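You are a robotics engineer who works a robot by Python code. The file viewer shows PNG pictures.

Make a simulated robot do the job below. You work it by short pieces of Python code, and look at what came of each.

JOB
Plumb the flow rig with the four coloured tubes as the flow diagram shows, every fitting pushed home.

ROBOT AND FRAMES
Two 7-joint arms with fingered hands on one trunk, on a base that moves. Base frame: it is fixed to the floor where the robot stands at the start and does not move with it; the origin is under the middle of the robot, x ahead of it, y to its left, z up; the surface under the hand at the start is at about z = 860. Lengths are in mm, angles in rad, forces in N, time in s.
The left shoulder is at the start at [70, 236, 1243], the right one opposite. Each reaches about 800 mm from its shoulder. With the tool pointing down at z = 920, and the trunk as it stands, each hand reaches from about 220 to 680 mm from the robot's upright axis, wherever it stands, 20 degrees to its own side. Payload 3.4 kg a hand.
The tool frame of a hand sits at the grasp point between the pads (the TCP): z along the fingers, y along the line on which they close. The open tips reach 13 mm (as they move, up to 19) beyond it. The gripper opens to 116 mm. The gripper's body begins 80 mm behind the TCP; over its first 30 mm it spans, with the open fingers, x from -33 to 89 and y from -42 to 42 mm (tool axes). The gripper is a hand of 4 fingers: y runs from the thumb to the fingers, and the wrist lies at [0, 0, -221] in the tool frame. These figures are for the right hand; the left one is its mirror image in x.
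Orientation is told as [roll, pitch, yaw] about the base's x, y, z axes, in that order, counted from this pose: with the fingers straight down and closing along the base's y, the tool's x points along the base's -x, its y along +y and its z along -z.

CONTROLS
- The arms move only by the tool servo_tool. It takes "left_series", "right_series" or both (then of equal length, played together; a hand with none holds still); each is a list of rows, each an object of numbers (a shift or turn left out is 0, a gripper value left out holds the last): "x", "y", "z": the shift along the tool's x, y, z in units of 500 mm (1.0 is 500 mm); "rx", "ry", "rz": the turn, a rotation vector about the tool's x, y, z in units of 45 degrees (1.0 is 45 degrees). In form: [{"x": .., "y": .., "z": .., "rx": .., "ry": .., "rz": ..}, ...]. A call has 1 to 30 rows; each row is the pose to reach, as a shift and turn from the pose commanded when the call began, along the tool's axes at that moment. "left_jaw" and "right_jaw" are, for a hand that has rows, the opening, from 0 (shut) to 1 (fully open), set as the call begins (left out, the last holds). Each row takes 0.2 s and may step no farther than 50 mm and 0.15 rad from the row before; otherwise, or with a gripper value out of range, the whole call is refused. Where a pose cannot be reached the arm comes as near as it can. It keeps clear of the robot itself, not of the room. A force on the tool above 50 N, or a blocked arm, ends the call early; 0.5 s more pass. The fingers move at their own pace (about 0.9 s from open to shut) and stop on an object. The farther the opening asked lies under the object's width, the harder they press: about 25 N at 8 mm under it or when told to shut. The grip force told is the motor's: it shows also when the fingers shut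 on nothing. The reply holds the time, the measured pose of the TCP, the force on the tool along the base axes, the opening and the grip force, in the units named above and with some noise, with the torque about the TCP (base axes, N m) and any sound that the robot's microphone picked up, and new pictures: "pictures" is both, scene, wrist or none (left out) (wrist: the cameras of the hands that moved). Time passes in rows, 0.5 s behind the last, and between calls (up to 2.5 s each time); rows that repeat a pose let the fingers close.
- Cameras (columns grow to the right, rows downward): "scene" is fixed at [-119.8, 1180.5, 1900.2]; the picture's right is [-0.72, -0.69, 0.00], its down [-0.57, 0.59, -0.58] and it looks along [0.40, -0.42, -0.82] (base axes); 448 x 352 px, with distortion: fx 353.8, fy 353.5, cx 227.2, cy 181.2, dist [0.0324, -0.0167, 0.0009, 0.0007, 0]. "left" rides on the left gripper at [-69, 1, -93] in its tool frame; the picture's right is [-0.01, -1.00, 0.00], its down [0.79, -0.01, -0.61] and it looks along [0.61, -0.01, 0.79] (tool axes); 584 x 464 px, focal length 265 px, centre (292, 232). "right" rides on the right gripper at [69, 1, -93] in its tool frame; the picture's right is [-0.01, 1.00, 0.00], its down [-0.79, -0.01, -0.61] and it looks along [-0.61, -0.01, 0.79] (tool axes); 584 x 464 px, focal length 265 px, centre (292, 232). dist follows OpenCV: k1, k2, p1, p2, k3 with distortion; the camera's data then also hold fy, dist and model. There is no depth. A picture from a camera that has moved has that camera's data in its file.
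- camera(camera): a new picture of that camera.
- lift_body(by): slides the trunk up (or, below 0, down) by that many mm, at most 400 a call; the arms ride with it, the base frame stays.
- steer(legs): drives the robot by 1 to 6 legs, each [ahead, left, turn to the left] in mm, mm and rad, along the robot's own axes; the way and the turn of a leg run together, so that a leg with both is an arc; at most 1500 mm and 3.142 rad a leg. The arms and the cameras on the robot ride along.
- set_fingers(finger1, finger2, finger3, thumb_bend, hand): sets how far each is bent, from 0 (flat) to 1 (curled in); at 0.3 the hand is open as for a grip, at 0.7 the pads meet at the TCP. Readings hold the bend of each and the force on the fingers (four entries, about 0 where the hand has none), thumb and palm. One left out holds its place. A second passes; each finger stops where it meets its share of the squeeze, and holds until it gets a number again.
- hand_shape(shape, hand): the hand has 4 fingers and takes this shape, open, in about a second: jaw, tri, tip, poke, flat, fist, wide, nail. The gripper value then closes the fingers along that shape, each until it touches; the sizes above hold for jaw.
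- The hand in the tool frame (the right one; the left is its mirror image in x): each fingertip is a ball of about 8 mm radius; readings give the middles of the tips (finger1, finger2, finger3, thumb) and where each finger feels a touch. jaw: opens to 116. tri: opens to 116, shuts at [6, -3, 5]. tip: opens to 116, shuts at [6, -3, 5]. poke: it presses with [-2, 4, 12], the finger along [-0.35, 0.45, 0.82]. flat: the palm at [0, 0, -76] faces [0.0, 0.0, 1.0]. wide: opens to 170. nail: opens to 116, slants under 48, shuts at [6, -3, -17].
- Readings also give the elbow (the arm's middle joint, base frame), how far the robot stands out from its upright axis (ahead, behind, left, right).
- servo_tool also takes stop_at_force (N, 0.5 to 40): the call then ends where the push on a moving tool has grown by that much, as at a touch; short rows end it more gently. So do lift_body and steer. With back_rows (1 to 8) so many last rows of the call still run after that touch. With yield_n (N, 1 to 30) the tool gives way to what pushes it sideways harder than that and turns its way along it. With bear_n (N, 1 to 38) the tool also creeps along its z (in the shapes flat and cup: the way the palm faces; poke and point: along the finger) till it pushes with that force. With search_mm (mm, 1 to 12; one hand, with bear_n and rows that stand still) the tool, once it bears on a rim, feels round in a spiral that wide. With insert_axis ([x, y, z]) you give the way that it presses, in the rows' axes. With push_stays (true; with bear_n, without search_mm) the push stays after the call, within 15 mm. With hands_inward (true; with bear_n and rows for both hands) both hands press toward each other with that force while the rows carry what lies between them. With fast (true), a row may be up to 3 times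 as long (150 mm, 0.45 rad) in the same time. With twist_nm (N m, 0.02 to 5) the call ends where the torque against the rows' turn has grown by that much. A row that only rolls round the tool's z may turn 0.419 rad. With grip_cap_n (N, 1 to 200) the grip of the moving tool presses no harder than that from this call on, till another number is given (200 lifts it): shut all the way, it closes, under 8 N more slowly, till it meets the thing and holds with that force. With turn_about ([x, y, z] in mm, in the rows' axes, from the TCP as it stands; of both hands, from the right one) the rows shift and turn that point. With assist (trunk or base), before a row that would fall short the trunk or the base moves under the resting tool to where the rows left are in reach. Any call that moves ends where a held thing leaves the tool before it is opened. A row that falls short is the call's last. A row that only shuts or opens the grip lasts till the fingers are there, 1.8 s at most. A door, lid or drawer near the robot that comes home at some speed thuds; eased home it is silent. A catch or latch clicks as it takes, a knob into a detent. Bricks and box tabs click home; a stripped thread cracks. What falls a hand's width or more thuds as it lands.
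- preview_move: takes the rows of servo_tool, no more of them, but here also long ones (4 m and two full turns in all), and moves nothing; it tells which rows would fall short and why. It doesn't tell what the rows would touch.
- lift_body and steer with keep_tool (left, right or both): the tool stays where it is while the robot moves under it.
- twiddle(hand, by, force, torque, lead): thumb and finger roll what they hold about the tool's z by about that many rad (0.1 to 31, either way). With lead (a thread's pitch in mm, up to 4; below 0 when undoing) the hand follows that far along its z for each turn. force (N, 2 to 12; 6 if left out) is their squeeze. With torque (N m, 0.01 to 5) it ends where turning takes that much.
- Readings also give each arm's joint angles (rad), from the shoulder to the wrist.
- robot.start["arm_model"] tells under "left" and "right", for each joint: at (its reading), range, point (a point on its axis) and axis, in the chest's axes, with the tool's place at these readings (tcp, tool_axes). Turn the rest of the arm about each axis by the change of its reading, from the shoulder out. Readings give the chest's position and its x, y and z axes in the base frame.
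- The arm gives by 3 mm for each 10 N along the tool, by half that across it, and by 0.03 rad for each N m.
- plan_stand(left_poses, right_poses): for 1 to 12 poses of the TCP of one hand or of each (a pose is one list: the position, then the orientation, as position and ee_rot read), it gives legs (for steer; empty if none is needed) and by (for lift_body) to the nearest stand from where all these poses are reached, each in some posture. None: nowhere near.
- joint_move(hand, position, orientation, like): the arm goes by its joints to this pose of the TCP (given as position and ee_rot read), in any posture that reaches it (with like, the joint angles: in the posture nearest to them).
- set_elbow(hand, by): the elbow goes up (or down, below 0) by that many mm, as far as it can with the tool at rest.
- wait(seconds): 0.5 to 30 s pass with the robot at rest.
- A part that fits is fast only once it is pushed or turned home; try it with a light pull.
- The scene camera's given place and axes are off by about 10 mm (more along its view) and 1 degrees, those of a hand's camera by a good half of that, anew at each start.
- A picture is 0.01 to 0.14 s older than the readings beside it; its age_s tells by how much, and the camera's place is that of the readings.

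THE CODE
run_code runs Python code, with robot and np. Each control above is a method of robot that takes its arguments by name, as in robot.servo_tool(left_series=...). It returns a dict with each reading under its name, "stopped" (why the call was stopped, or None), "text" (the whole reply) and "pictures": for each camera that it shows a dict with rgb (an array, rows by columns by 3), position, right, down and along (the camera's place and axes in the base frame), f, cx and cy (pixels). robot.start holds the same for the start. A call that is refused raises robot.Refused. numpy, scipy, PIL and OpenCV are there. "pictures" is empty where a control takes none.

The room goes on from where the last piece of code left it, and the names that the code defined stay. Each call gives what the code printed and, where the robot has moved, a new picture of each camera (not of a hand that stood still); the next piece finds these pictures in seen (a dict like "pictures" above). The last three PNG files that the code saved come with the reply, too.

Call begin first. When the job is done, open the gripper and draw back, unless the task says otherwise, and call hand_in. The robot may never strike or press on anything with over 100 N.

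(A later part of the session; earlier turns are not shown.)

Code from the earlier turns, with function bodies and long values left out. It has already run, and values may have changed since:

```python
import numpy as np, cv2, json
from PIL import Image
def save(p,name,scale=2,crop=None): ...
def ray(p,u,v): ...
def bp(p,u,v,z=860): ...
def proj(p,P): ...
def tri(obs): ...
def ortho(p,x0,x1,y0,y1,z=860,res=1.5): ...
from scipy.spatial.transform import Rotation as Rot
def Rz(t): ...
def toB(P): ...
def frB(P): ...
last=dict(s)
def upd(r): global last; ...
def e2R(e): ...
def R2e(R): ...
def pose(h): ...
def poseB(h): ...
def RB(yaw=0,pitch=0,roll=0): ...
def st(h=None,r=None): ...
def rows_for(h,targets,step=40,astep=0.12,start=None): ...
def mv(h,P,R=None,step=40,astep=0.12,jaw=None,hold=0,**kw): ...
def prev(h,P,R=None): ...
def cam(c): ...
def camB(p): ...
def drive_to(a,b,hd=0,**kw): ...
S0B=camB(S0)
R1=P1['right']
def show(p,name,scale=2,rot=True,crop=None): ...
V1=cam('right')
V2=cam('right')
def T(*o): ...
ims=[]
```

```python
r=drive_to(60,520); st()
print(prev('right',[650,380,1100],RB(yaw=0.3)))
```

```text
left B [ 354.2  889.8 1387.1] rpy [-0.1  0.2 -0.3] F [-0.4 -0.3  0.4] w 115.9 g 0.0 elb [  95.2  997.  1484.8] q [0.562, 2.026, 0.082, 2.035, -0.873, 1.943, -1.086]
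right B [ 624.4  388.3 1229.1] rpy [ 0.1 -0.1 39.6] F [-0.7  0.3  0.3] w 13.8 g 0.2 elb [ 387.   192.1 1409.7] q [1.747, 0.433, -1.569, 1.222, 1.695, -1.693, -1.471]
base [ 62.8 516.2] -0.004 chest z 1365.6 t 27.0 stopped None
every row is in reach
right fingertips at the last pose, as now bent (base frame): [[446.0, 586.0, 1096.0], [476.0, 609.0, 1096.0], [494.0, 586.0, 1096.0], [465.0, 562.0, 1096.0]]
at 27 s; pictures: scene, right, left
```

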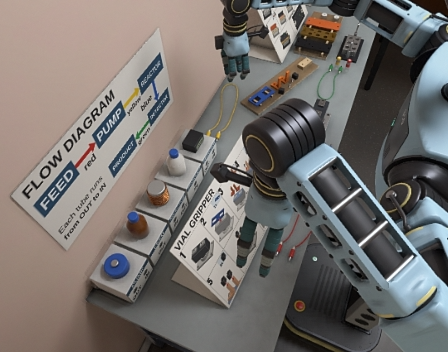

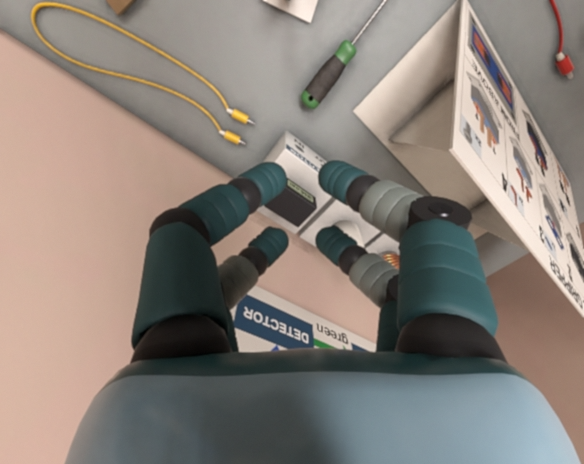

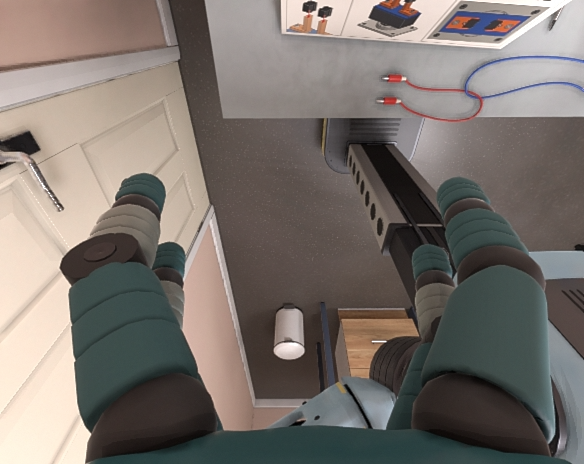

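```python
mv('right',[620,380,1100],RB(yaw=0.5),jaw=1.0); V3=cam('right'); st('right')
mv('right',[610,380,1000],RB(yaw=0.75)); V4=cam('right'); st('right')
show(V3,'a.png',rot=False);show(V4,'b.png',rot=False)
```

```text
right B [ 618.5  378.2 1102.6] rpy [-0.2 -0.3 28.8] F [-1.1 -0.2 -0.4] w 115.7 g 0.2 elb [ 384.2  175.1 1354.9] q [1.548, 0.49, -1.662, 1.309, 1.573, -1.464, -1.257]
base [ 62.8 516.2] -0.004 chest z 1363.9 t 28.5 stopped None
right B [ 608.3  379.3 1000. ] rpy [ 0.2  0.5 42.8] F [-0.9 -0.3 -0.8] w 115.7 g 0.1 elb [ 384.4  191.3 1310.3] q [1.379, 0.438, -1.738, 1.222, 1.491, -1.286, -1.515]
base [ 62.8 516.2] -0.004 chest z 1364.4 t 29.7 stopped None
at 30 s; pictures: scene, right, a.png, b.png
```

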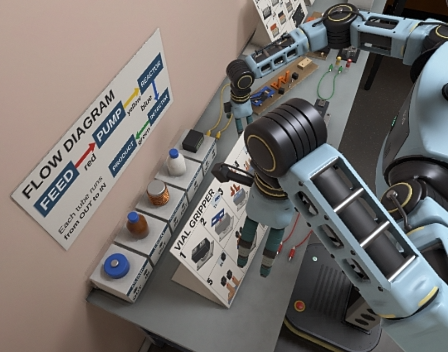

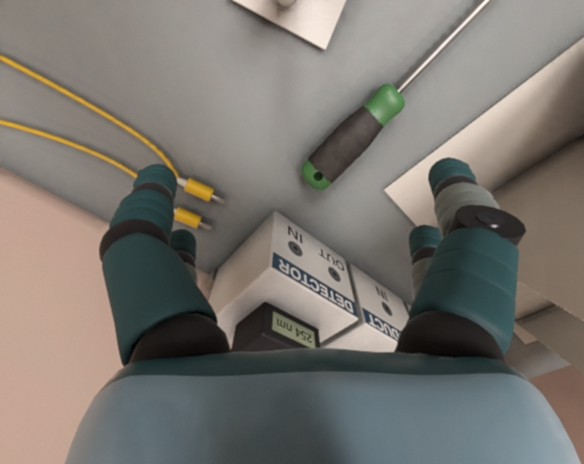

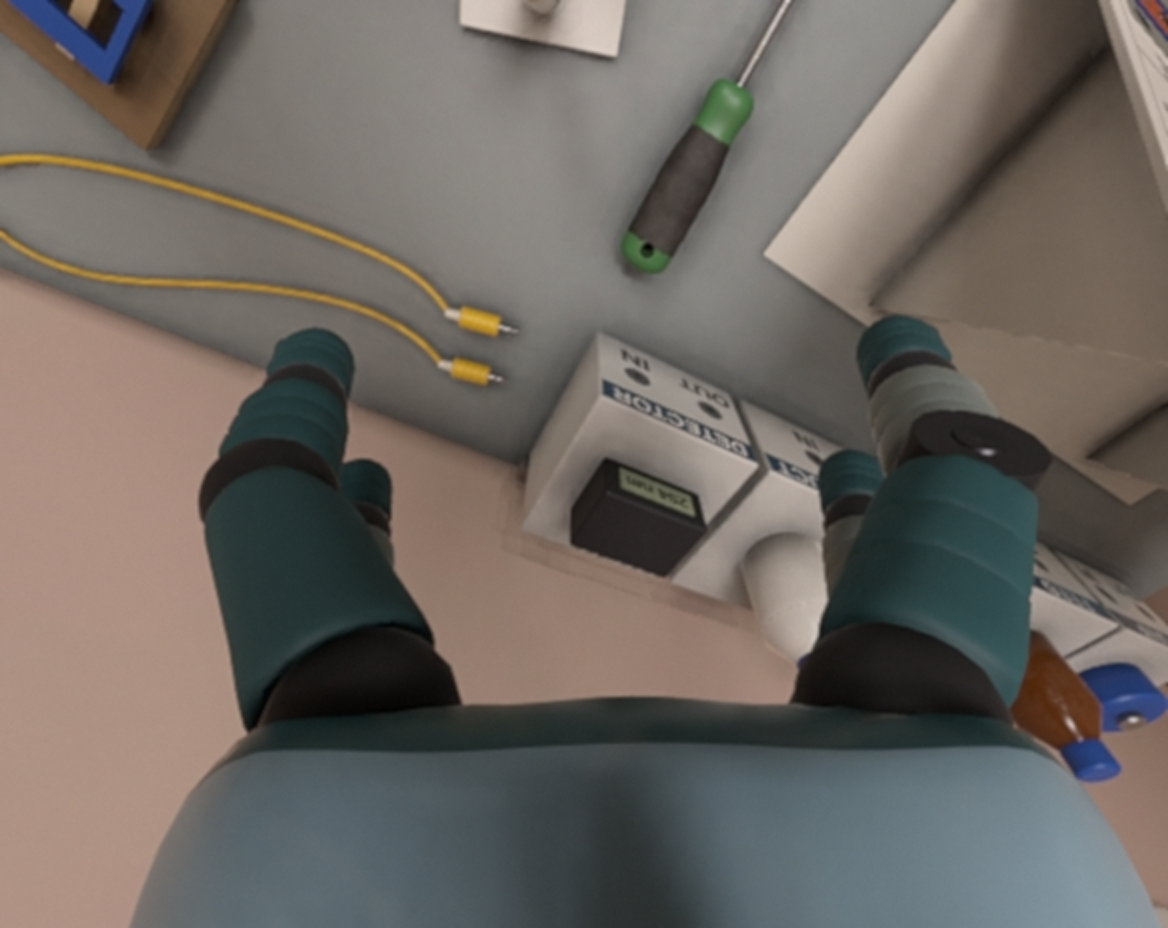

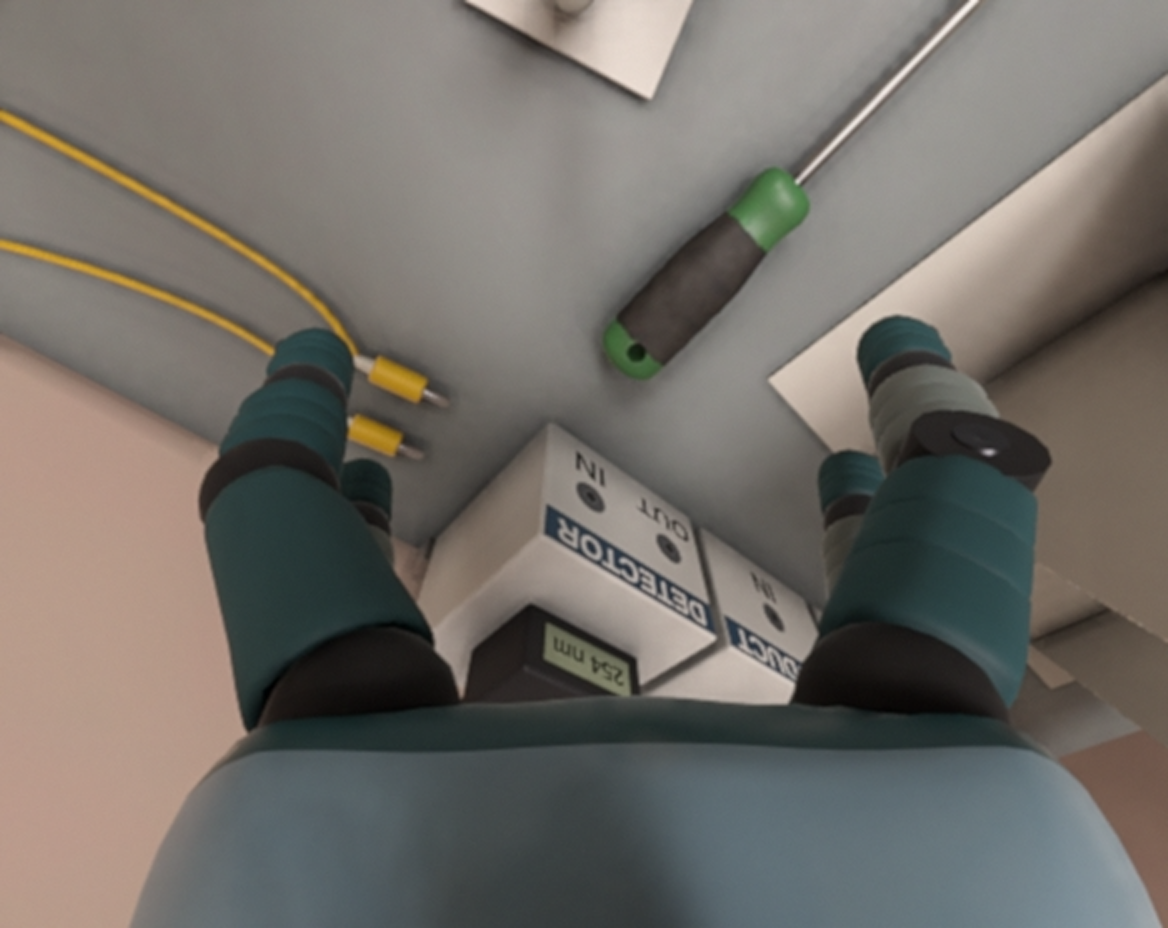

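```python
print('gusset foot',T((V3,872,305),(V2,765,371)), bp(V3,872/2,305/2,860))
print('gusset2 foot',bp(V3,1088/2,455/2,860),'plate BL',bp(V3,1130/2,504/2,858),bp(V4,1050/2,688/2,858))
print('cardBR',T((V3,765,255),(V4,768,378),(V2,697,324),(V1,690,340)))
print('rigFRbottom',T((V3,600,333),(V4,551,421),(V2,578,356),(V1,608,394)))
print('detIN',T((V1,632,416),(V2,601,390),(V3,637,376),(V4,591,497)))
print('detOUT',T((V1,676,426),(V2,645,422),(V3,709,409),(V4,669,548)))
print('prodIN',T((V1,746,442),(V2,712,468),(V4,773,617)))
print('y1 tip',T((V3,518,331),(V4,447,403)),'front',T((V3,499,326),(V4,424,391)),'back',T((V3,460,316),(V4,373,368)),'collar',T((V3,447,313),(V4,355,360)))
show(V4,'a.png',8,False,(160,160,250,240))
show(V4,'b.png',8,False,(270,215,360,295))
```

```text
gusset foot (array([583.9, 598.6, 819.6]), [1.5, 1.5]) [580.3 570.1 860. ]
gusset2 foot [587.1 811.4 860. ] plate BL [601.7 896.2 858. ] [600.3 889.5 858. ]
cardBR (array([590.5, 495.6, 845.1]), [0.7, 3.3, 0.3, 4.1])
rigFRbottom (array([689. , 429.7, 840.5]), [1.0, 2.5, 1.4, 2.7])
detIN (array([686.3, 456.4, 885. ]), [2.3, 0.9, 1.5, 0.6])
detOUT (array([684.1, 512.2, 886.4]), [1.6, 0.2, 1.4, 1.1])
prodIN (array([680.1, 603.4, 889. ]), [1.0, 0.1, 1.0])
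y1 tip (array([710. , 376.3, 850.7]), [0.3, 0.3]) front (array([714.4, 363.7, 847. ]), [0.1, 0.1]) back (array([720.5, 337.4, 846.9]), [0.1, 0.1]) collar (array([723.1, 328.7, 846.1]), [0.3, 0.3])
at 30 s; pictures: a.png, b.png
```

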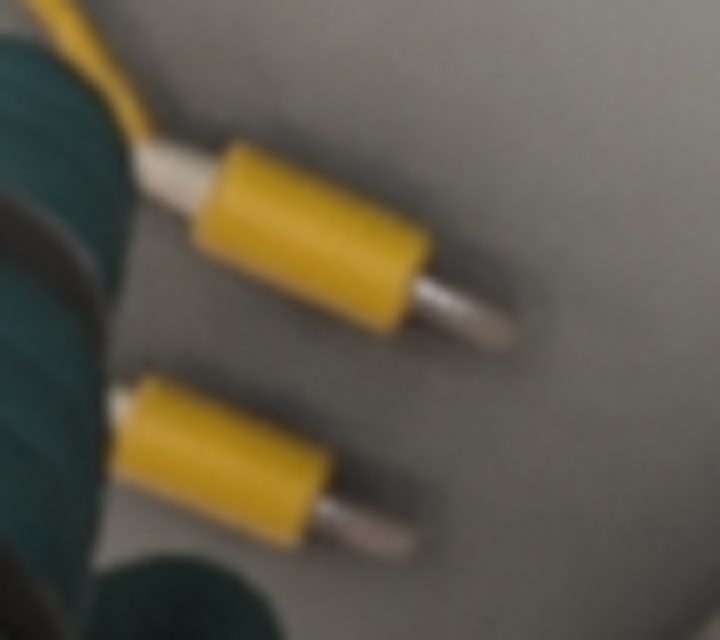

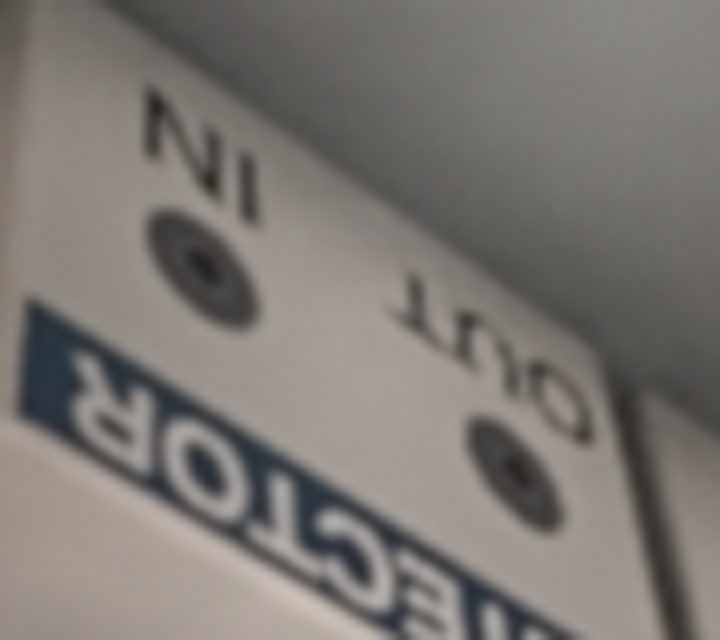

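```python
def cam(c):
    r=robot.camera(camera=c); p=camB(r['pictures'][c])
    if c!='scene':
        p['tips']=np.array(last[c+'_fingertips']); p['tool']=poseB(c); p['hand']=c
    return p
r=robot.camera(camera='right'); print(r.keys()); print(r['text'])
CV=[]
plan=[([600,370,1030],RB(yaw=0.3)),([600,350,1050],RB(yaw=-0.3)),([590,330,1060],RB(yaw=0.2,pitch=-0.35)),([600,360,1080],RB(yaw=0.9,pitch=-0.3)),
      ([570,340,1100],RB(yaw=1.4)),([580,340,1120],RB(yaw=0.5,roll=0.3)),([560,330,1130],RB(yaw=0.0,pitch=0.2)),([520,300,1150],RB(yaw=-0.6,roll=-0.2)),([480,320,1180],RB(yaw=0.8,pitch=-0.4))]
for P,R in plan:
    t=prev('right',P,R)
    if not t.startswith('every row'): print(P,t); continue
    mv('right',P,R,hold=2)
    CV.append(cam('right')); st('right')
def sheet(ps,name,n=3,sc=1):
    ims=[p['rgb'] if isinstance(p,dict) else p for p in ps]
    while len(ims)%n: ims.append(ims[0]*0)
    im=np.vstack([np.hstack(ims[i:i+n]) for i in range(0,len(ims),n)])
    if sc!=1: im=cv2.resize(im,None,fx=sc,fy=sc,interpolation=cv2.INTER_CUBIC)
    Image.fromarray(im).save(name)
sheet(CV,'a.png')
```

```text
dict_keys(['stopped', 'text', 'taken', 'pictures'])
taken
right B [ 602.   370.  1028.5] rpy [ 0.1 -0.3 17.2] F [-1.3 -0.3 -0.1] w 115.7 g 0.0 elb [ 379.3  166.9 1319.8] q [1.412, 0.524, -1.695, 1.349, 1.477, -1.337, -1.031]
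base [ 62.8 516.2] -0.004 chest z 1364.4 t 30.9 stopped None
right B [ 599.8  351.4 1049.8] rpy [ -0.2  -0.2 -17.2] F [-0.4  0.3  0.2] w 115.7 g 0.1 elb [ 372.5  150.2 1332.4] q [1.449, 0.59, -1.679, 1.405, 1.494, -1.379, -0.447]
base [ 62.8 516.2] -0.004 chest z 1363.4 t 32.8 stopped None
right B [ 589.4  329.8 1059.3] rpy [  0.3 -19.8  11.5] F [-0.1 -0.6  0. ] w 115.7 g 0.1 elb [ 323.8   82.5 1341.7] q [1.447, 0.89, -1.733, 1.841, 1.159, -1.1, -0.71]
base [ 62.8 516.2] -0.004 chest z 1369.9 t 34.5 stopped None
right B [ 599.5  357.3 1081.1] rpy [ -0.2 -17.4  51.6] F [-0.2 -0.9  0.5] w 115.7 g 0.2 elb [ 338.9  101.9 1345.5] q [1.463, 0.82, -1.663, 1.665, 1.491, -1.105, -1.623]
base [ 62.8 516.2] -0.004 chest z 1369.9 t 36.5 stopped None
right B [ 571.3  341.4 1098.7] rpy [-0.1  0.2 80. ] F [-0.1 -0.2  0.7] w 115.7 g 0.1 elb [ 355.8  125.4 1364.9] q [1.592, 0.707, -1.731, 1.613, 1.578, -1.421, -2.068]
base [ 62.8 516.2] -0.004 chest z 1364.6 t 38.3 stopped None
right B [ 580.1  341.  1121.8] rpy [17.5  0.1 28.9] F [-0.4 -0.1 -0.2] w 115.7 g 0.0 elb [ 354.4  119.8 1362. ] q [1.522, 0.737, -1.627, 1.403, 1.854, -1.431, -1.445]
base [ 62.8 516.2] -0.004 chest z 1374.9 t 40.6 stopped None
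right B [ 558.9  330.4 1129.1] rpy [-0.3 11.4 -0.2] F [ 0.7 -0.6  0.7] w 115.7 g 0.0 elb [ 366.3  136.8 1377.1] q [1.613, 0.653, -1.716, 1.447, 1.754, -1.599, -0.791]
base [ 62.8 516.2] -0.004 chest z 1374.9 t 42.2 stopped None
right B [ 521.3  298.8 1150.5] rpy [-11.3   0.1 -34.5] F [ 0.7 -0.8 -0.5] w 115.7 g 0.0 elb [ 342.9  107.  1404.6] q [1.738, 0.789, -1.803, 1.758, 1.662, -1.634, -0.023]
base [ 62.8 516.2] -0.004 chest z 1376.9 t 44.1 stopped None
right B [ 479.8  320.5 1179.1] rpy [ -0.1 -23.1  46.2] F [-0.8 -0.3  0.9] w 115.7 g 0.0 elb [ 222.7   20.8 1382.5] q [1.759, 1.328, -1.723, 2.314, 1.548, -1.166, -1.382]
base [ 62.8 516.2] -0.004 chest z 1370.7 t 47.2 stopped None
at 47 s; pictures: scene, right, a.png
```

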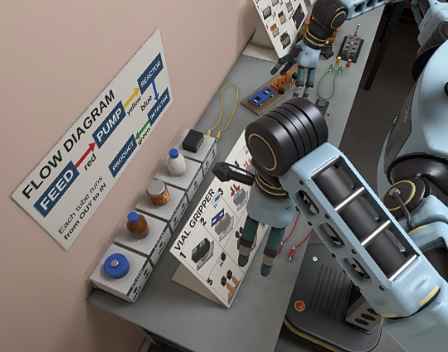

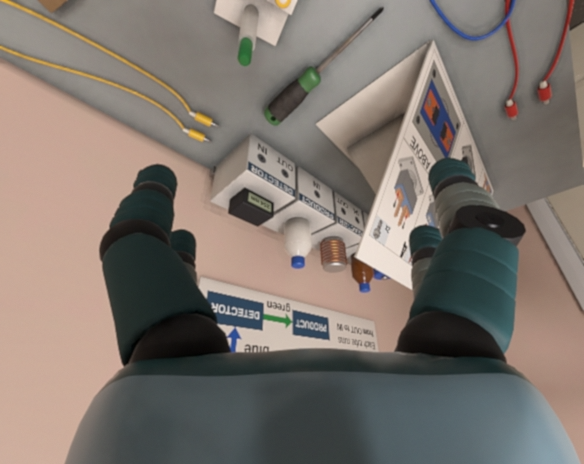

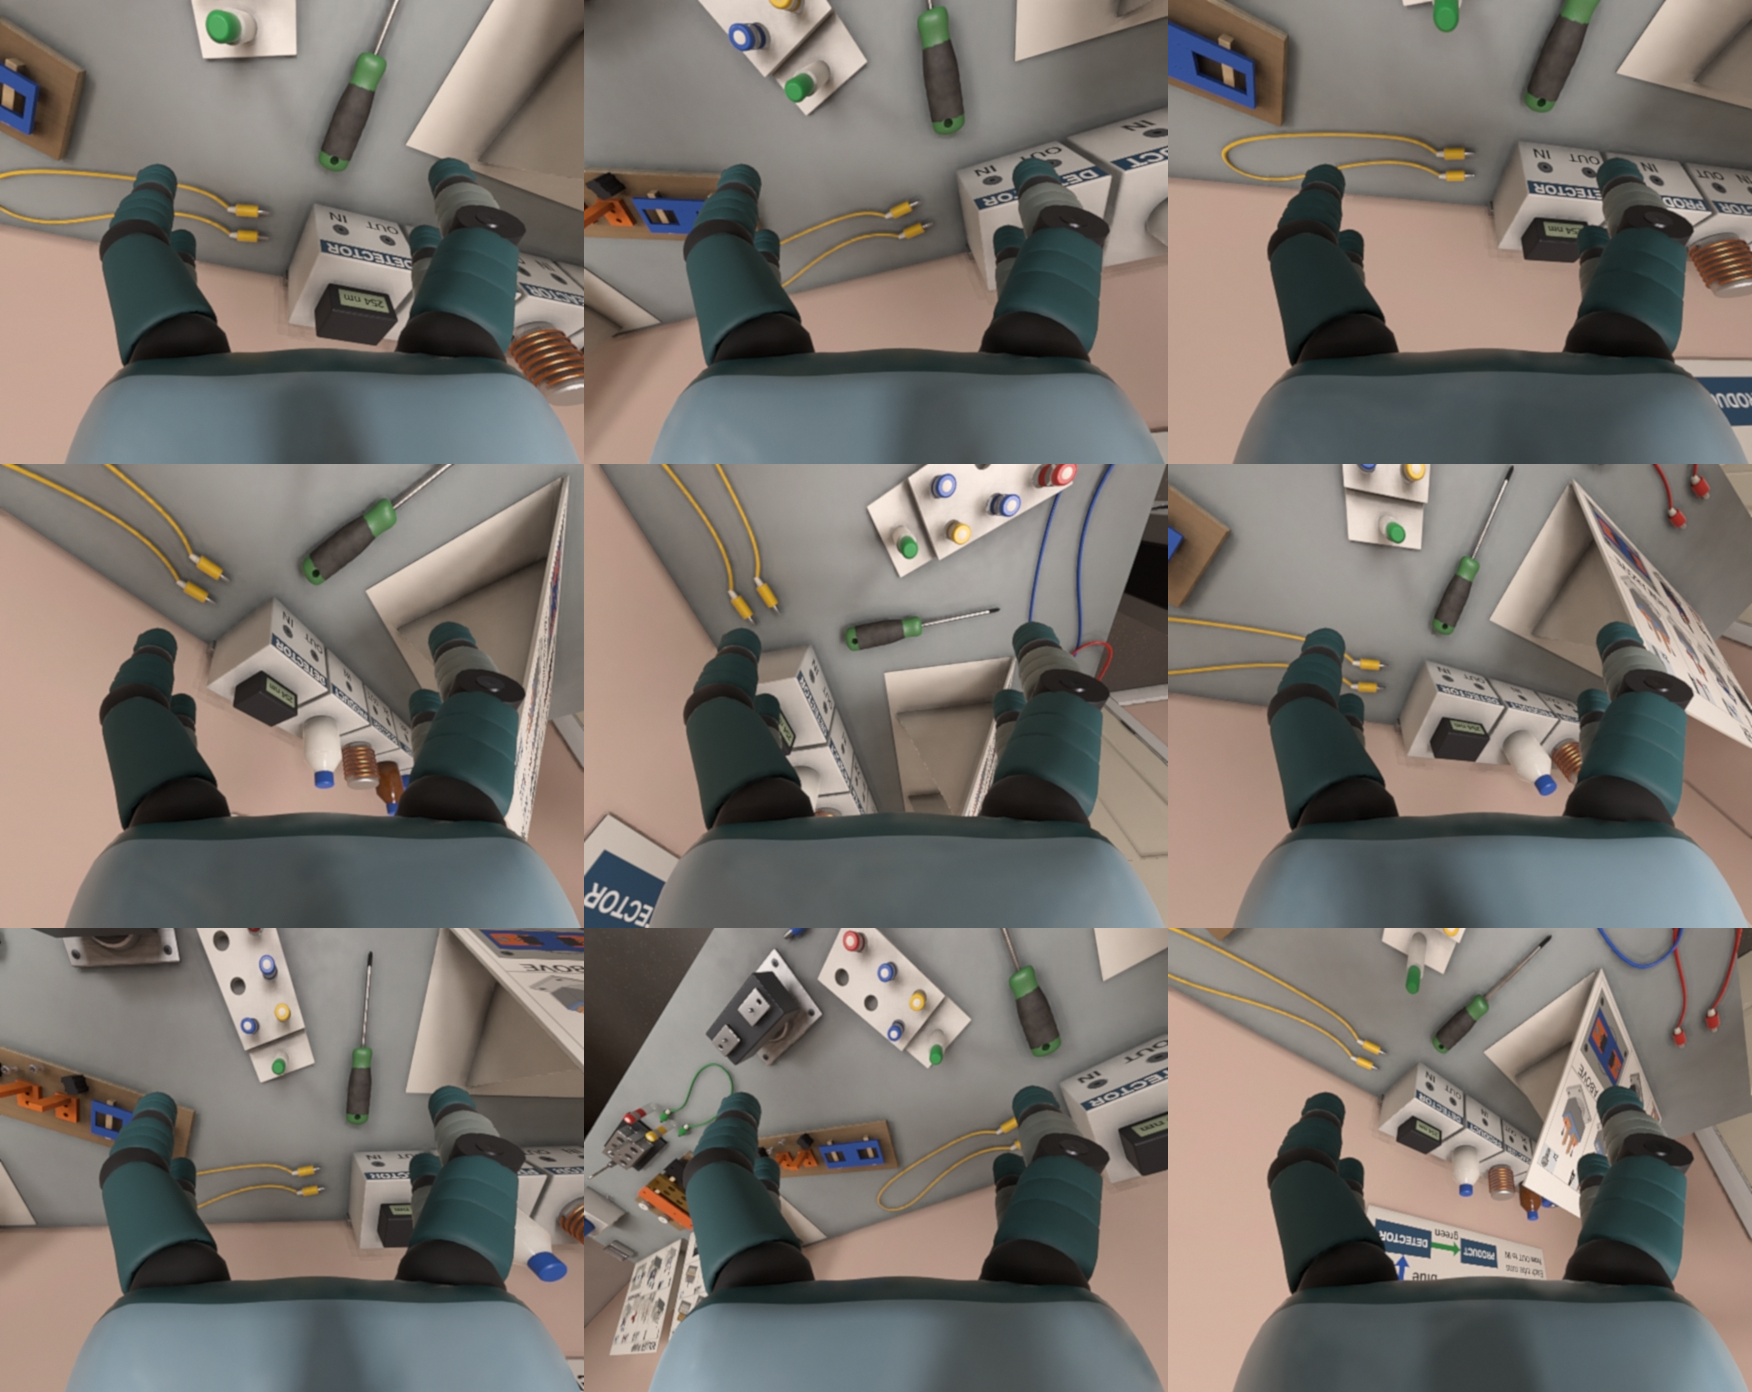

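```python
from scipy.optimize import least_squares
from scipy.sparse import lil_matrix
def handmask(p):
    m=np.full((464,584),255,np.uint8)
    cv2.fillPoly(m,[np.array([[50,464],[115,365],[92,240],[130,160],[185,158],[205,240],[210,300],[240,345],[390,345],[405,300],[402,225],[422,155],[475,155],[535,225],[525,365],[584,440],[584,464]],np.int32)],0)
    if p.get('hand')=='left':
        m=m[:,::-1].copy()
        cv2.fillPoly(m,[np.array([[50,464],[55,250],[115,165],[175,165],[195,250],[225,420],[400,420],[405,240],[435,168],[490,168],[555,270],[560,464]],np.int32)],0)
    return m
def camR(p): return np.stack([p['right'],p['down'],p['along']],1)
def sift_tracks(views,gate=6,ratio=0.8):
    sf=cv2.SIFT_create(contrastThreshold=0.015)
    F=[]
    for p in views:
        g=cv2.resize(cv2.cvtColor(p['rgb'],cv2.COLOR_RGB2GRAY),None,fx=2,fy=2,interpolation=cv2.INTER_CUBIC)
        k,d=sf.detectAndCompute(g,cv2.resize(handmask(p),None,fx=2,fy=2,interpolation=cv2.INTER_NEAREST))
        keep=[i for i,kk in enumerate(k) if kk.size<24]
        uv=np.array([k[i].pt for i in keep]); uv=(uv-0.25+0.5)/2   # pixel-edge coords
        F.append((uv,d[keep]))
    par={}
    def fd(x):
        while par.setdefault(x,x)!=x: x=par[x]
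        return x
    bf=cv2.BFMatcher()
    for i in range(len(views)):
        for j in range(i+1,len(views)):
            for m,n in bf.knnMatch(F[i][1],F[j][1],k=2):
                if m.distance<ratio*n.distance:
                    X,e=tri([(views[i],*F[i][0][m.queryIdx]),(views[j],*F[j][0][m.trainIdx])])
                    if max(e)<gate and 820<X[2]<1400 and 200<X[0]<860:
                        par[fd((i,m.queryIdx))]=fd((j,m.trainIdx))
    G={}
    for x in list(par): G.setdefault(fd(x),[]).append(x)
    tr=[]
    for g in G.values():
        if len(g)>=3 and len(set(i for i,_ in g))==len(g):
            o=[(i,*F[i][0][k]) for i,k in g]
            X,e=tri([(views[i],u,v) for i,u,v in o])
            if max(e)<gate*1.5: tr.append((X,o))
    return tr
def applym(p,m,dp=None):
    R=camR(p); U,_,Vt=np.linalg.svd(R); R=U@Vt
    pos=p['position']+R@m[:3]; R2=R@Rot.from_rotvec(m[3:6]).as_matrix()
    if dp is not None:
        pos=pos+dp[:3]; R2=Rot.from_rotvec(dp[3:]).as_matrix()@R2
    q=dict(p); q['position']=pos; q['right'],q['down'],q['along']=R2[:,0],R2[:,1],R2[:,2]
    return q
def BA(views,tr,m0=np.zeros(6),sp=0.8,sr=0.002,fixm=False):
    nv=len(views);nt=len(tr)
    oi=np.array([i for t,(X,o) in enumerate(tr) for i,u,v in o]);ot=np.array([t for t,(X,o) in enumerate(tr) for _ in o]);uv=np.array([(u,v) for X,o in tr for i,u,v in o])
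    def f(x):
        m=x[:6];dp=x[6:6+6*nv].reshape(nv,6);X=x[6+6*nv:].reshape(nt,3)
        qs=[applym(views[i],m,dp[i]) for i in range(nv)]
        Rs=np.array([camR(q) for q in qs]);ps=np.array([q['position'] for q in qs])
        c=np.einsum('nij,ni->nj',Rs[oi],X[ot]-ps[oi])
        e=(np.array([292,232])+265.2*c[:,:2]/c[:,2:]-uv)/0.5
        e=e/np.sqrt(np.sqrt(1+(e**2).sum(1,keepdims=True)/2))
        sm=np.array([5,5,5,.01,.01,.01])*(1e-3 if fixm else 1)
        return np.concatenate([e.ravel(),(dp/np.array([sp]*3+[sr]*3)).ravel(),(m-m0)/sm])
    x0=np.concatenate([m0,np.zeros(6*nv),np.array([X for X,o in tr]).ravel()])
    xs=np.concatenate([[1,1,1,.003,.003,.003]*(nv+1),np.ones(3*nt)])
    r=least_squares(f,x0,x_scale=xs,max_nfev=60)
    J=r.jac;C=np.linalg.inv(J.T@J)
    return r.x[:6],r.x[6:6+6*nv].reshape(nv,6),r.x[6+6*nv:].reshape(nt,3),np.sqrt(np.diag(C)[:6]),np.median(np.abs(r.fun[:2*len(oi)]))*0.5
views=CV+[V1,V2,V3,V4]
tr=sift_tracks(views); print(len(tr),sum(len(o) for X,o in tr))
m,dp,X,sd,res=BA(views,tr)
np.set_printoptions(precision=4); print(m,sd,res); print(dp); np.set_printoptions(precision=1)
```

```text
224 1049
[ -4.5204   4.7595 -11.9582   0.0031  -0.0071   0.0113] [0.64   1.0847 1.1556 0.0016 0.0022 0.0028] 0.16959893032745296
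[[ 0.2496 -0.4134  0.6997 -0.0021  0.0017  0.005 ]
 [-0.7336  0.3577 -1.0736  0.0021 -0.0023  0.0038]
 [-0.2286  0.6737  1.3458 -0.0022  0.0016 -0.0035]
 [-0.2098  0.5945 -0.2861  0.0021 -0.     -0.0006]
 [ 0.7936  0.3675  0.4366  0.0007  0.0002  0.    ]
 [-1.1318 -0.1619 -0.0141 -0.0016  0.0021 -0.0007]
 [ 0.8245 -0.2789 -1.0723  0.001  -0.0002  0.0025]
 [ 0.4629  0.4514 -0.5372  0.     -0.0032 -0.0015]
 [-0.5314 -0.4932  0.3029  0.0004 -0.0004 -0.0011]
 [-0.0717 -0.4168  0.482  -0.0007 -0.0003 -0.0009]
 [-0.5236 -0.6458 -0.6053  0.0003  0.0008 -0.0006]
 [ 0.8745 -0.3448 -0.1171 -0.0017 -0.0004 -0.001 ]
 [ 0.2263  0.3106  0.4393  0.0007  0.0004 -0.0013]]
at 47 s; pictures: none, as the robot has not moved
```

```python
def mount(views):
    ps=[];Rs=[]
    for p in views:
        t,R=p['tool']; ps.append(R.T@(p['position']-t)); Rs.append(R.T@camR(p))
    return np.mean(ps,0),Rot.from_matrix(np.array(Rs)).mean().as_matrix(),np.std(ps,0)
cp,cR,sdv=mount(CV); print(cp,sdv); print(np.round(cR,4).tolist())
NOM={'right':dict(position=cp,right=cR[:,0],down=cR[:,1],along=cR[:,2],f=265.2,cx=292.,cy=232.)}
def drawtips(img,tips,camt,sc,crop,col):
    for t in tips:
        uv=proj(camt,t); d=np.linalg.norm(t-camt['position'])
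        c=((uv-np.array(crop[:2]))*sc)
        cv2.circle(img,(int(c[0]),int(c[1])),int(8/d*265.2*sc),col,1); cv2.circle(img,(int(c[0]),int(c[1])),2,col,-1)
crop=(130,140,490,290);sc=4
outs=[]
for im,tips in [(CV[0]['rgb'],np.array([[19,66,5],[-19,66,5],[-19,-66,5],[19,-66,5.]])),(ims[3],np.array([[19,15.2,5],[-19,15.2,5],[-19,-15.4,5],[19,-15.4,5.]]))]:
    img=cv2.resize(im[crop[1]:crop[3],crop[0]:crop[2]],None,fx=sc,fy=sc,interpolation=cv2.INTER_CUBIC)
    img=(255*(img/255.)**0.6).astype(np.uint8)
    drawtips(img,tips,NOM['right'],sc,crop,(255,0,0)); drawtips(img,tips,applym(NOM['right'],m),sc,crop,(255,255,0))
    outs.append(img)
Image.fromarray(np.vstack(outs)).save('a.png')
```

```text
[ 69.2   0.6 -93.3] [0.7 1.2 0.5]
[[-0.0087, -0.795, -0.6066], [1.0, -0.007, -0.0051], [-0.0001, -0.6066, 0.795]]
at 47 s; pictures: a.png
```

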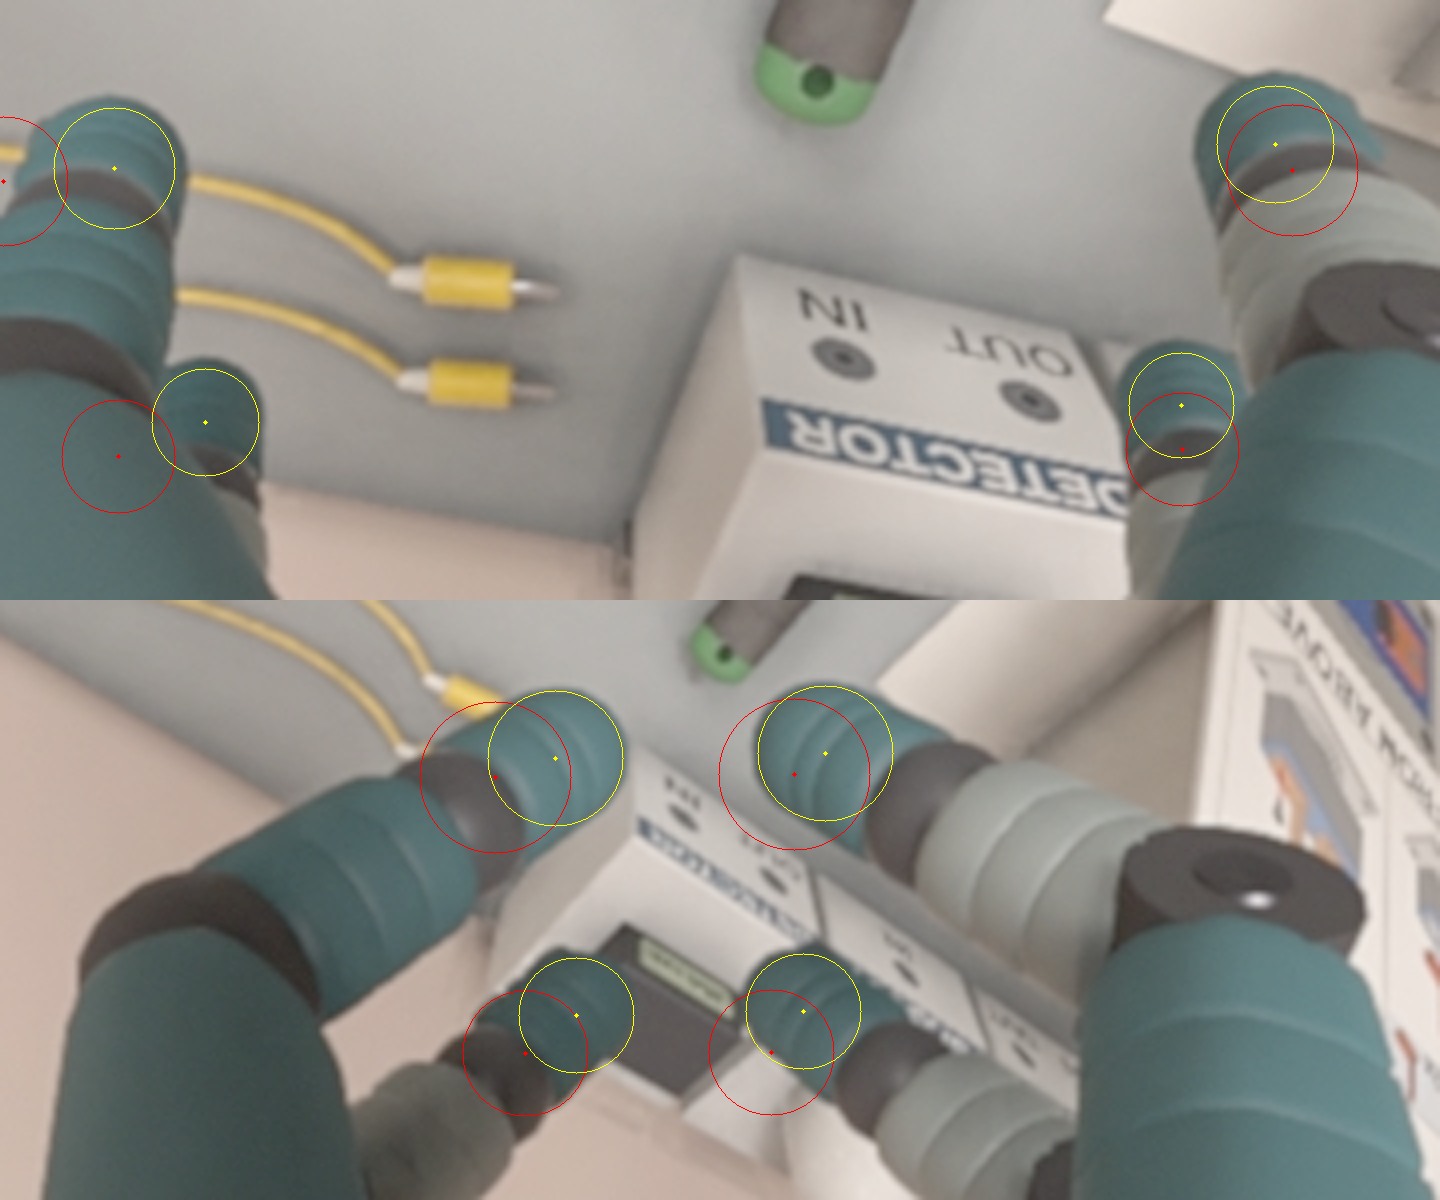

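```python
MM={'right':m.copy(),'left':np.zeros(6)}
cal=[applym(v,m,d) for v,d in zip(views,dp)]
C1,C2,C3,C4=cal[9:13]; R1c=applym(R1,m)
def cam(c,raw=False):
    r=robot.camera(camera=c); p=camB(r['pictures'][c])
    if c!='scene':
        p['tips']=np.array(last[c+'_fingertips']); p['tool']=poseB(c); p['hand']=c
        if not raw: p=applym(p,MM[c])
    return p
print('cardFR',T((C1,778,158),(C2,886,147),(R1c,592,270)))
print('ridgeR',T((C1,769,441),(R1c,588,522),(cal[8],(1524-1168)*2,(1187-928)*2)))
print('ridgeL',T((C2,1128,735),(cal[8],(1580-1168)*2,(1216-928)*2)))
print('cardBR',T((C3,765,255),(C4,768,378),(C2,697,324),(C1,690,340)))
print('rigFRbottom',T((C3,600,333),(C4,551,421),(C2,578,356),(C1,608,394)))
print('rigFRtop',T((C1,609,433),(C2,577,402),(C4,544,536),(C3,602,393)))
print('detIN',T((C1,632,416),(C2,601,390),(C3,637,376),(C4,591,497)))
print('detOUT',T((C1,676,426),(C2,645,422),(C3,709,409),(C4,669,548)))
print('prodIN',T((C1,746,442),(C2,712,468),(C4,773,617)))
print('y1 tip',T((C3,518,331),(C4,447,403)),'front',T((C3,499,326),(C4,424,391)),'back',T((C3,460,316),(C4,373,368)),'collar',T((C3,447,313),(C4,355,360)))
print('gus',bp(C3,872/2,305/2,862),bp(C3,1088/2,455/2,862),'plate BL',bp(C3,1130/2,504/2,861))
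for n,(u,v) in dict(cardFL=(478,138),r1=(384,109),r2=(388,88),b1=(176,94),b2=(178,113),y1=(243,243),y2=(248,252),edgeL=(572,61),edgeR=(5,80),blueloop=(315,110),redloop=(293,85)).items(): print(n,bp(R1c,u,v,862))
O=ortho(R1c,230,830,-250,1080,z=862,res=0.8)
Image.fromarray(O).save('a.png')
```

```text
cardFR (array([398.5, 495.2, 863.6]), [1.0, 0.6, 0.4])
ridgeR (array([ 549.6,  487.1, 1125. ]), [0.7, 1.5, 1.3])
ridgeL (array([ 550.5,  662.3, 1162.1]), [41.8, 41.8])
cardBR (array([591.3, 488. , 857.1]), [0.3, 1.0, 0.7, 2.0])
rigFRbottom (array([686.6, 419.4, 857.1]), [0.4, 0.8, 0.7, 0.6])
rigFRtop (array([682.5, 416.4, 952. ]), [0.9, 1.8, 0.8, 1.3])
detIN (array([683.6, 445.1, 902.8]), [1.0, 0.7, 0.9, 0.5])
detOUT (array([682.8, 500.6, 902.9]), [0.8, 0.5, 0.9, 0.6])
prodIN (array([680.8, 591.7, 903.8]), [0.6, 0.2, 0.6])
y1 tip (array([704.8, 366.8, 872.3]), [0.1, 0.1]) front (array([708.9, 354.6, 868.8]), [0.2, 0.2]) back (array([714.7, 329.1, 868.2]), [0.2, 0.2]) collar (array([717.3, 320.5, 867.1]), [0.1, 0.1])
gus [583.2 569.6 862. ] [593.7 817.  862. ] plate BL [609.7 901.9 861. ]
cardFL [413.  915.9 862. ]
r1 [346.8 686.7 862. ]
r2 [306.2 687.2 862. ]
b1 [309.7 242.1 862. ]
b2 [347.2 235.9 862. ]
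y1 [718.5 331.1 862. ]
y2 [755. 342. 862.]
edgeL [ 265.  1040.2  862. ]
edgeR [ 277.9 -102.8  862. ]
blueloop [346.2 536.7 862. ]
redloop [297.2 489.5 862. ]
at 47 s; pictures: a.png
```

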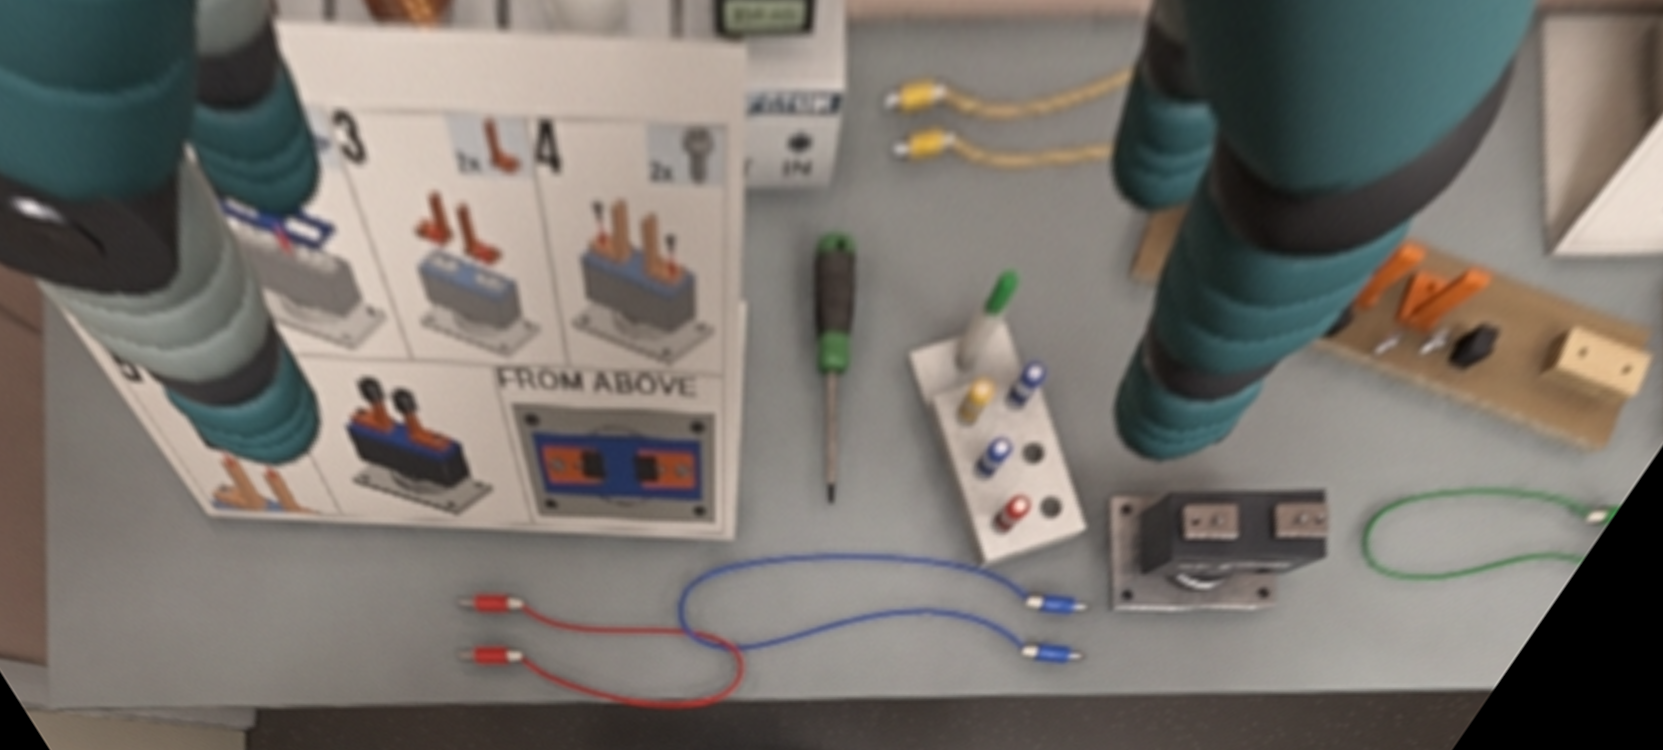

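```python
mv('right',[470,330,1300],RB(yaw=0.3))
print(prev('right',[600,560,1290],RB(yaw=0.0)))
r=upd(robot.lift_body(by=40))
r=drive_to(110,760); st()
```

```text
every row is in reach
right fingertips at the last pose, as now bent (base frame): [[318.0, 793.0, 1286.0], [353.0, 807.0, 1286.0], [401.0, 684.0, 1286.0], [366.0, 670.0, 1286.0]]
left B [ 401.5 1128.7 1429.9] rpy [ 0.1  0.1 -0.5] F [0.6 0.4 0.5] w 115.9 g 0.0 elb [ 145.8 1241.  1527.2] q [0.579, 2.011, 0.056, 2.054, -0.888, 1.936, -1.079]
right B [ 515.9  568.2 1340.2] rpy [ 0.1  0.2 16.8] F [-0.4 -0.6 -0.3] w 115.7 g 0.1 elb [ 349.9  323.9 1494.5] q [2.025, 0.915, -1.607, 1.958, 1.955, -1.763, -0.794]
base [111.1 764. ] -0.007 chest z 1411.4 t 53.1 stopped None
at 53 s; pictures: scene, right, left
```

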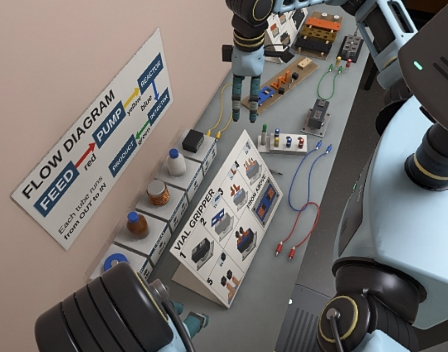

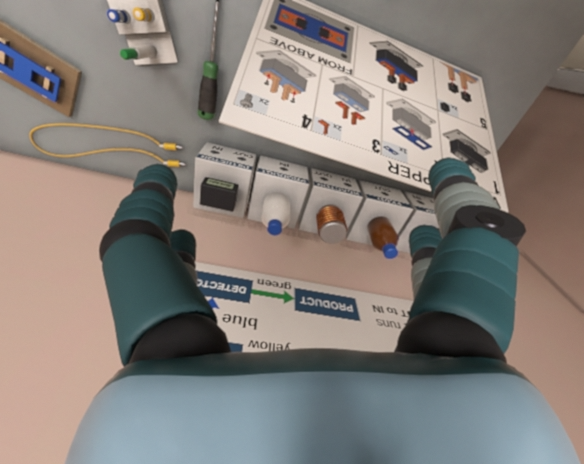

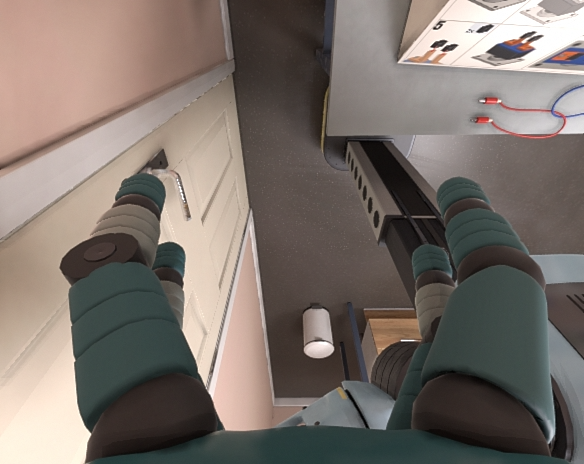

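```python
W=[cam('right')]
for P,R in [([610,620,1240],RB(yaw=0.0)),([620,760,1220],RB(yaw=0.0)),([600,880,1220],RB(yaw=0.2)),([640,700,1230],RB(yaw=0.0,pitch=0.25))]:
    t=prev('right',P,R)
    if not t.startswith('every row'): print(P,t); continue
    mv('right',P,R,hold=2); W.append(cam('right')); st('right')
sheet(W[1:],'a.png',2,1.5)
```

```text
right B [ 612.2  623.4 1239.8] rpy [ 0.   0.1 -0.2] F [ 0.4 -0.4 -0.5] w 115.7 g 0.1 elb [ 412.4  389.2 1464.9] q [1.826, 0.611, -1.745, 1.602, 1.778, -1.536, -0.606]
base [111.  764.1] -0.007 chest z 1410.3 t 54.6 stopped None
right B [ 618.2  758.6 1220.3] rpy [-0.1 -0.1  0.3] F [ 0.1 -0.   0.1] w 115.7 g 0.1 elb [ 450.8  501.1 1456.4] q [1.74, 0.178, -1.714, 1.295, 1.761, -1.508, -0.485]
base [111.1 764. ] -0.007 chest z 1414.0 t 56.2 stopped None
right B [ 601.2  878.4 1220. ] rpy [-0.1  0.1 11.2] F [0.3 0.3 0.5] w 115.7 g 0.0 elb [ 436.5  621.3 1444.6] q [1.698, -0.258, -1.677, 0.864, 1.754, -1.545, -0.661]
base [111.1 764. ] -0.007 chest z 1415.5 t 57.8 stopped None
right B [ 639.3  700.8 1229.9] rpy [ 0.3 14.3  0.2] F [ 0.7  0.2 -0.1] w 115.7 g 0.1 elb [ 454.1  507.4 1440.1] q [1.653, 0.162, -1.623, 0.948, 1.838, -1.758, -0.782]
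base [111.  764.1] -0.007 chest z 1417.1 t 59.8 stopped None
at 60 s; pictures: scene, right, a.png
```

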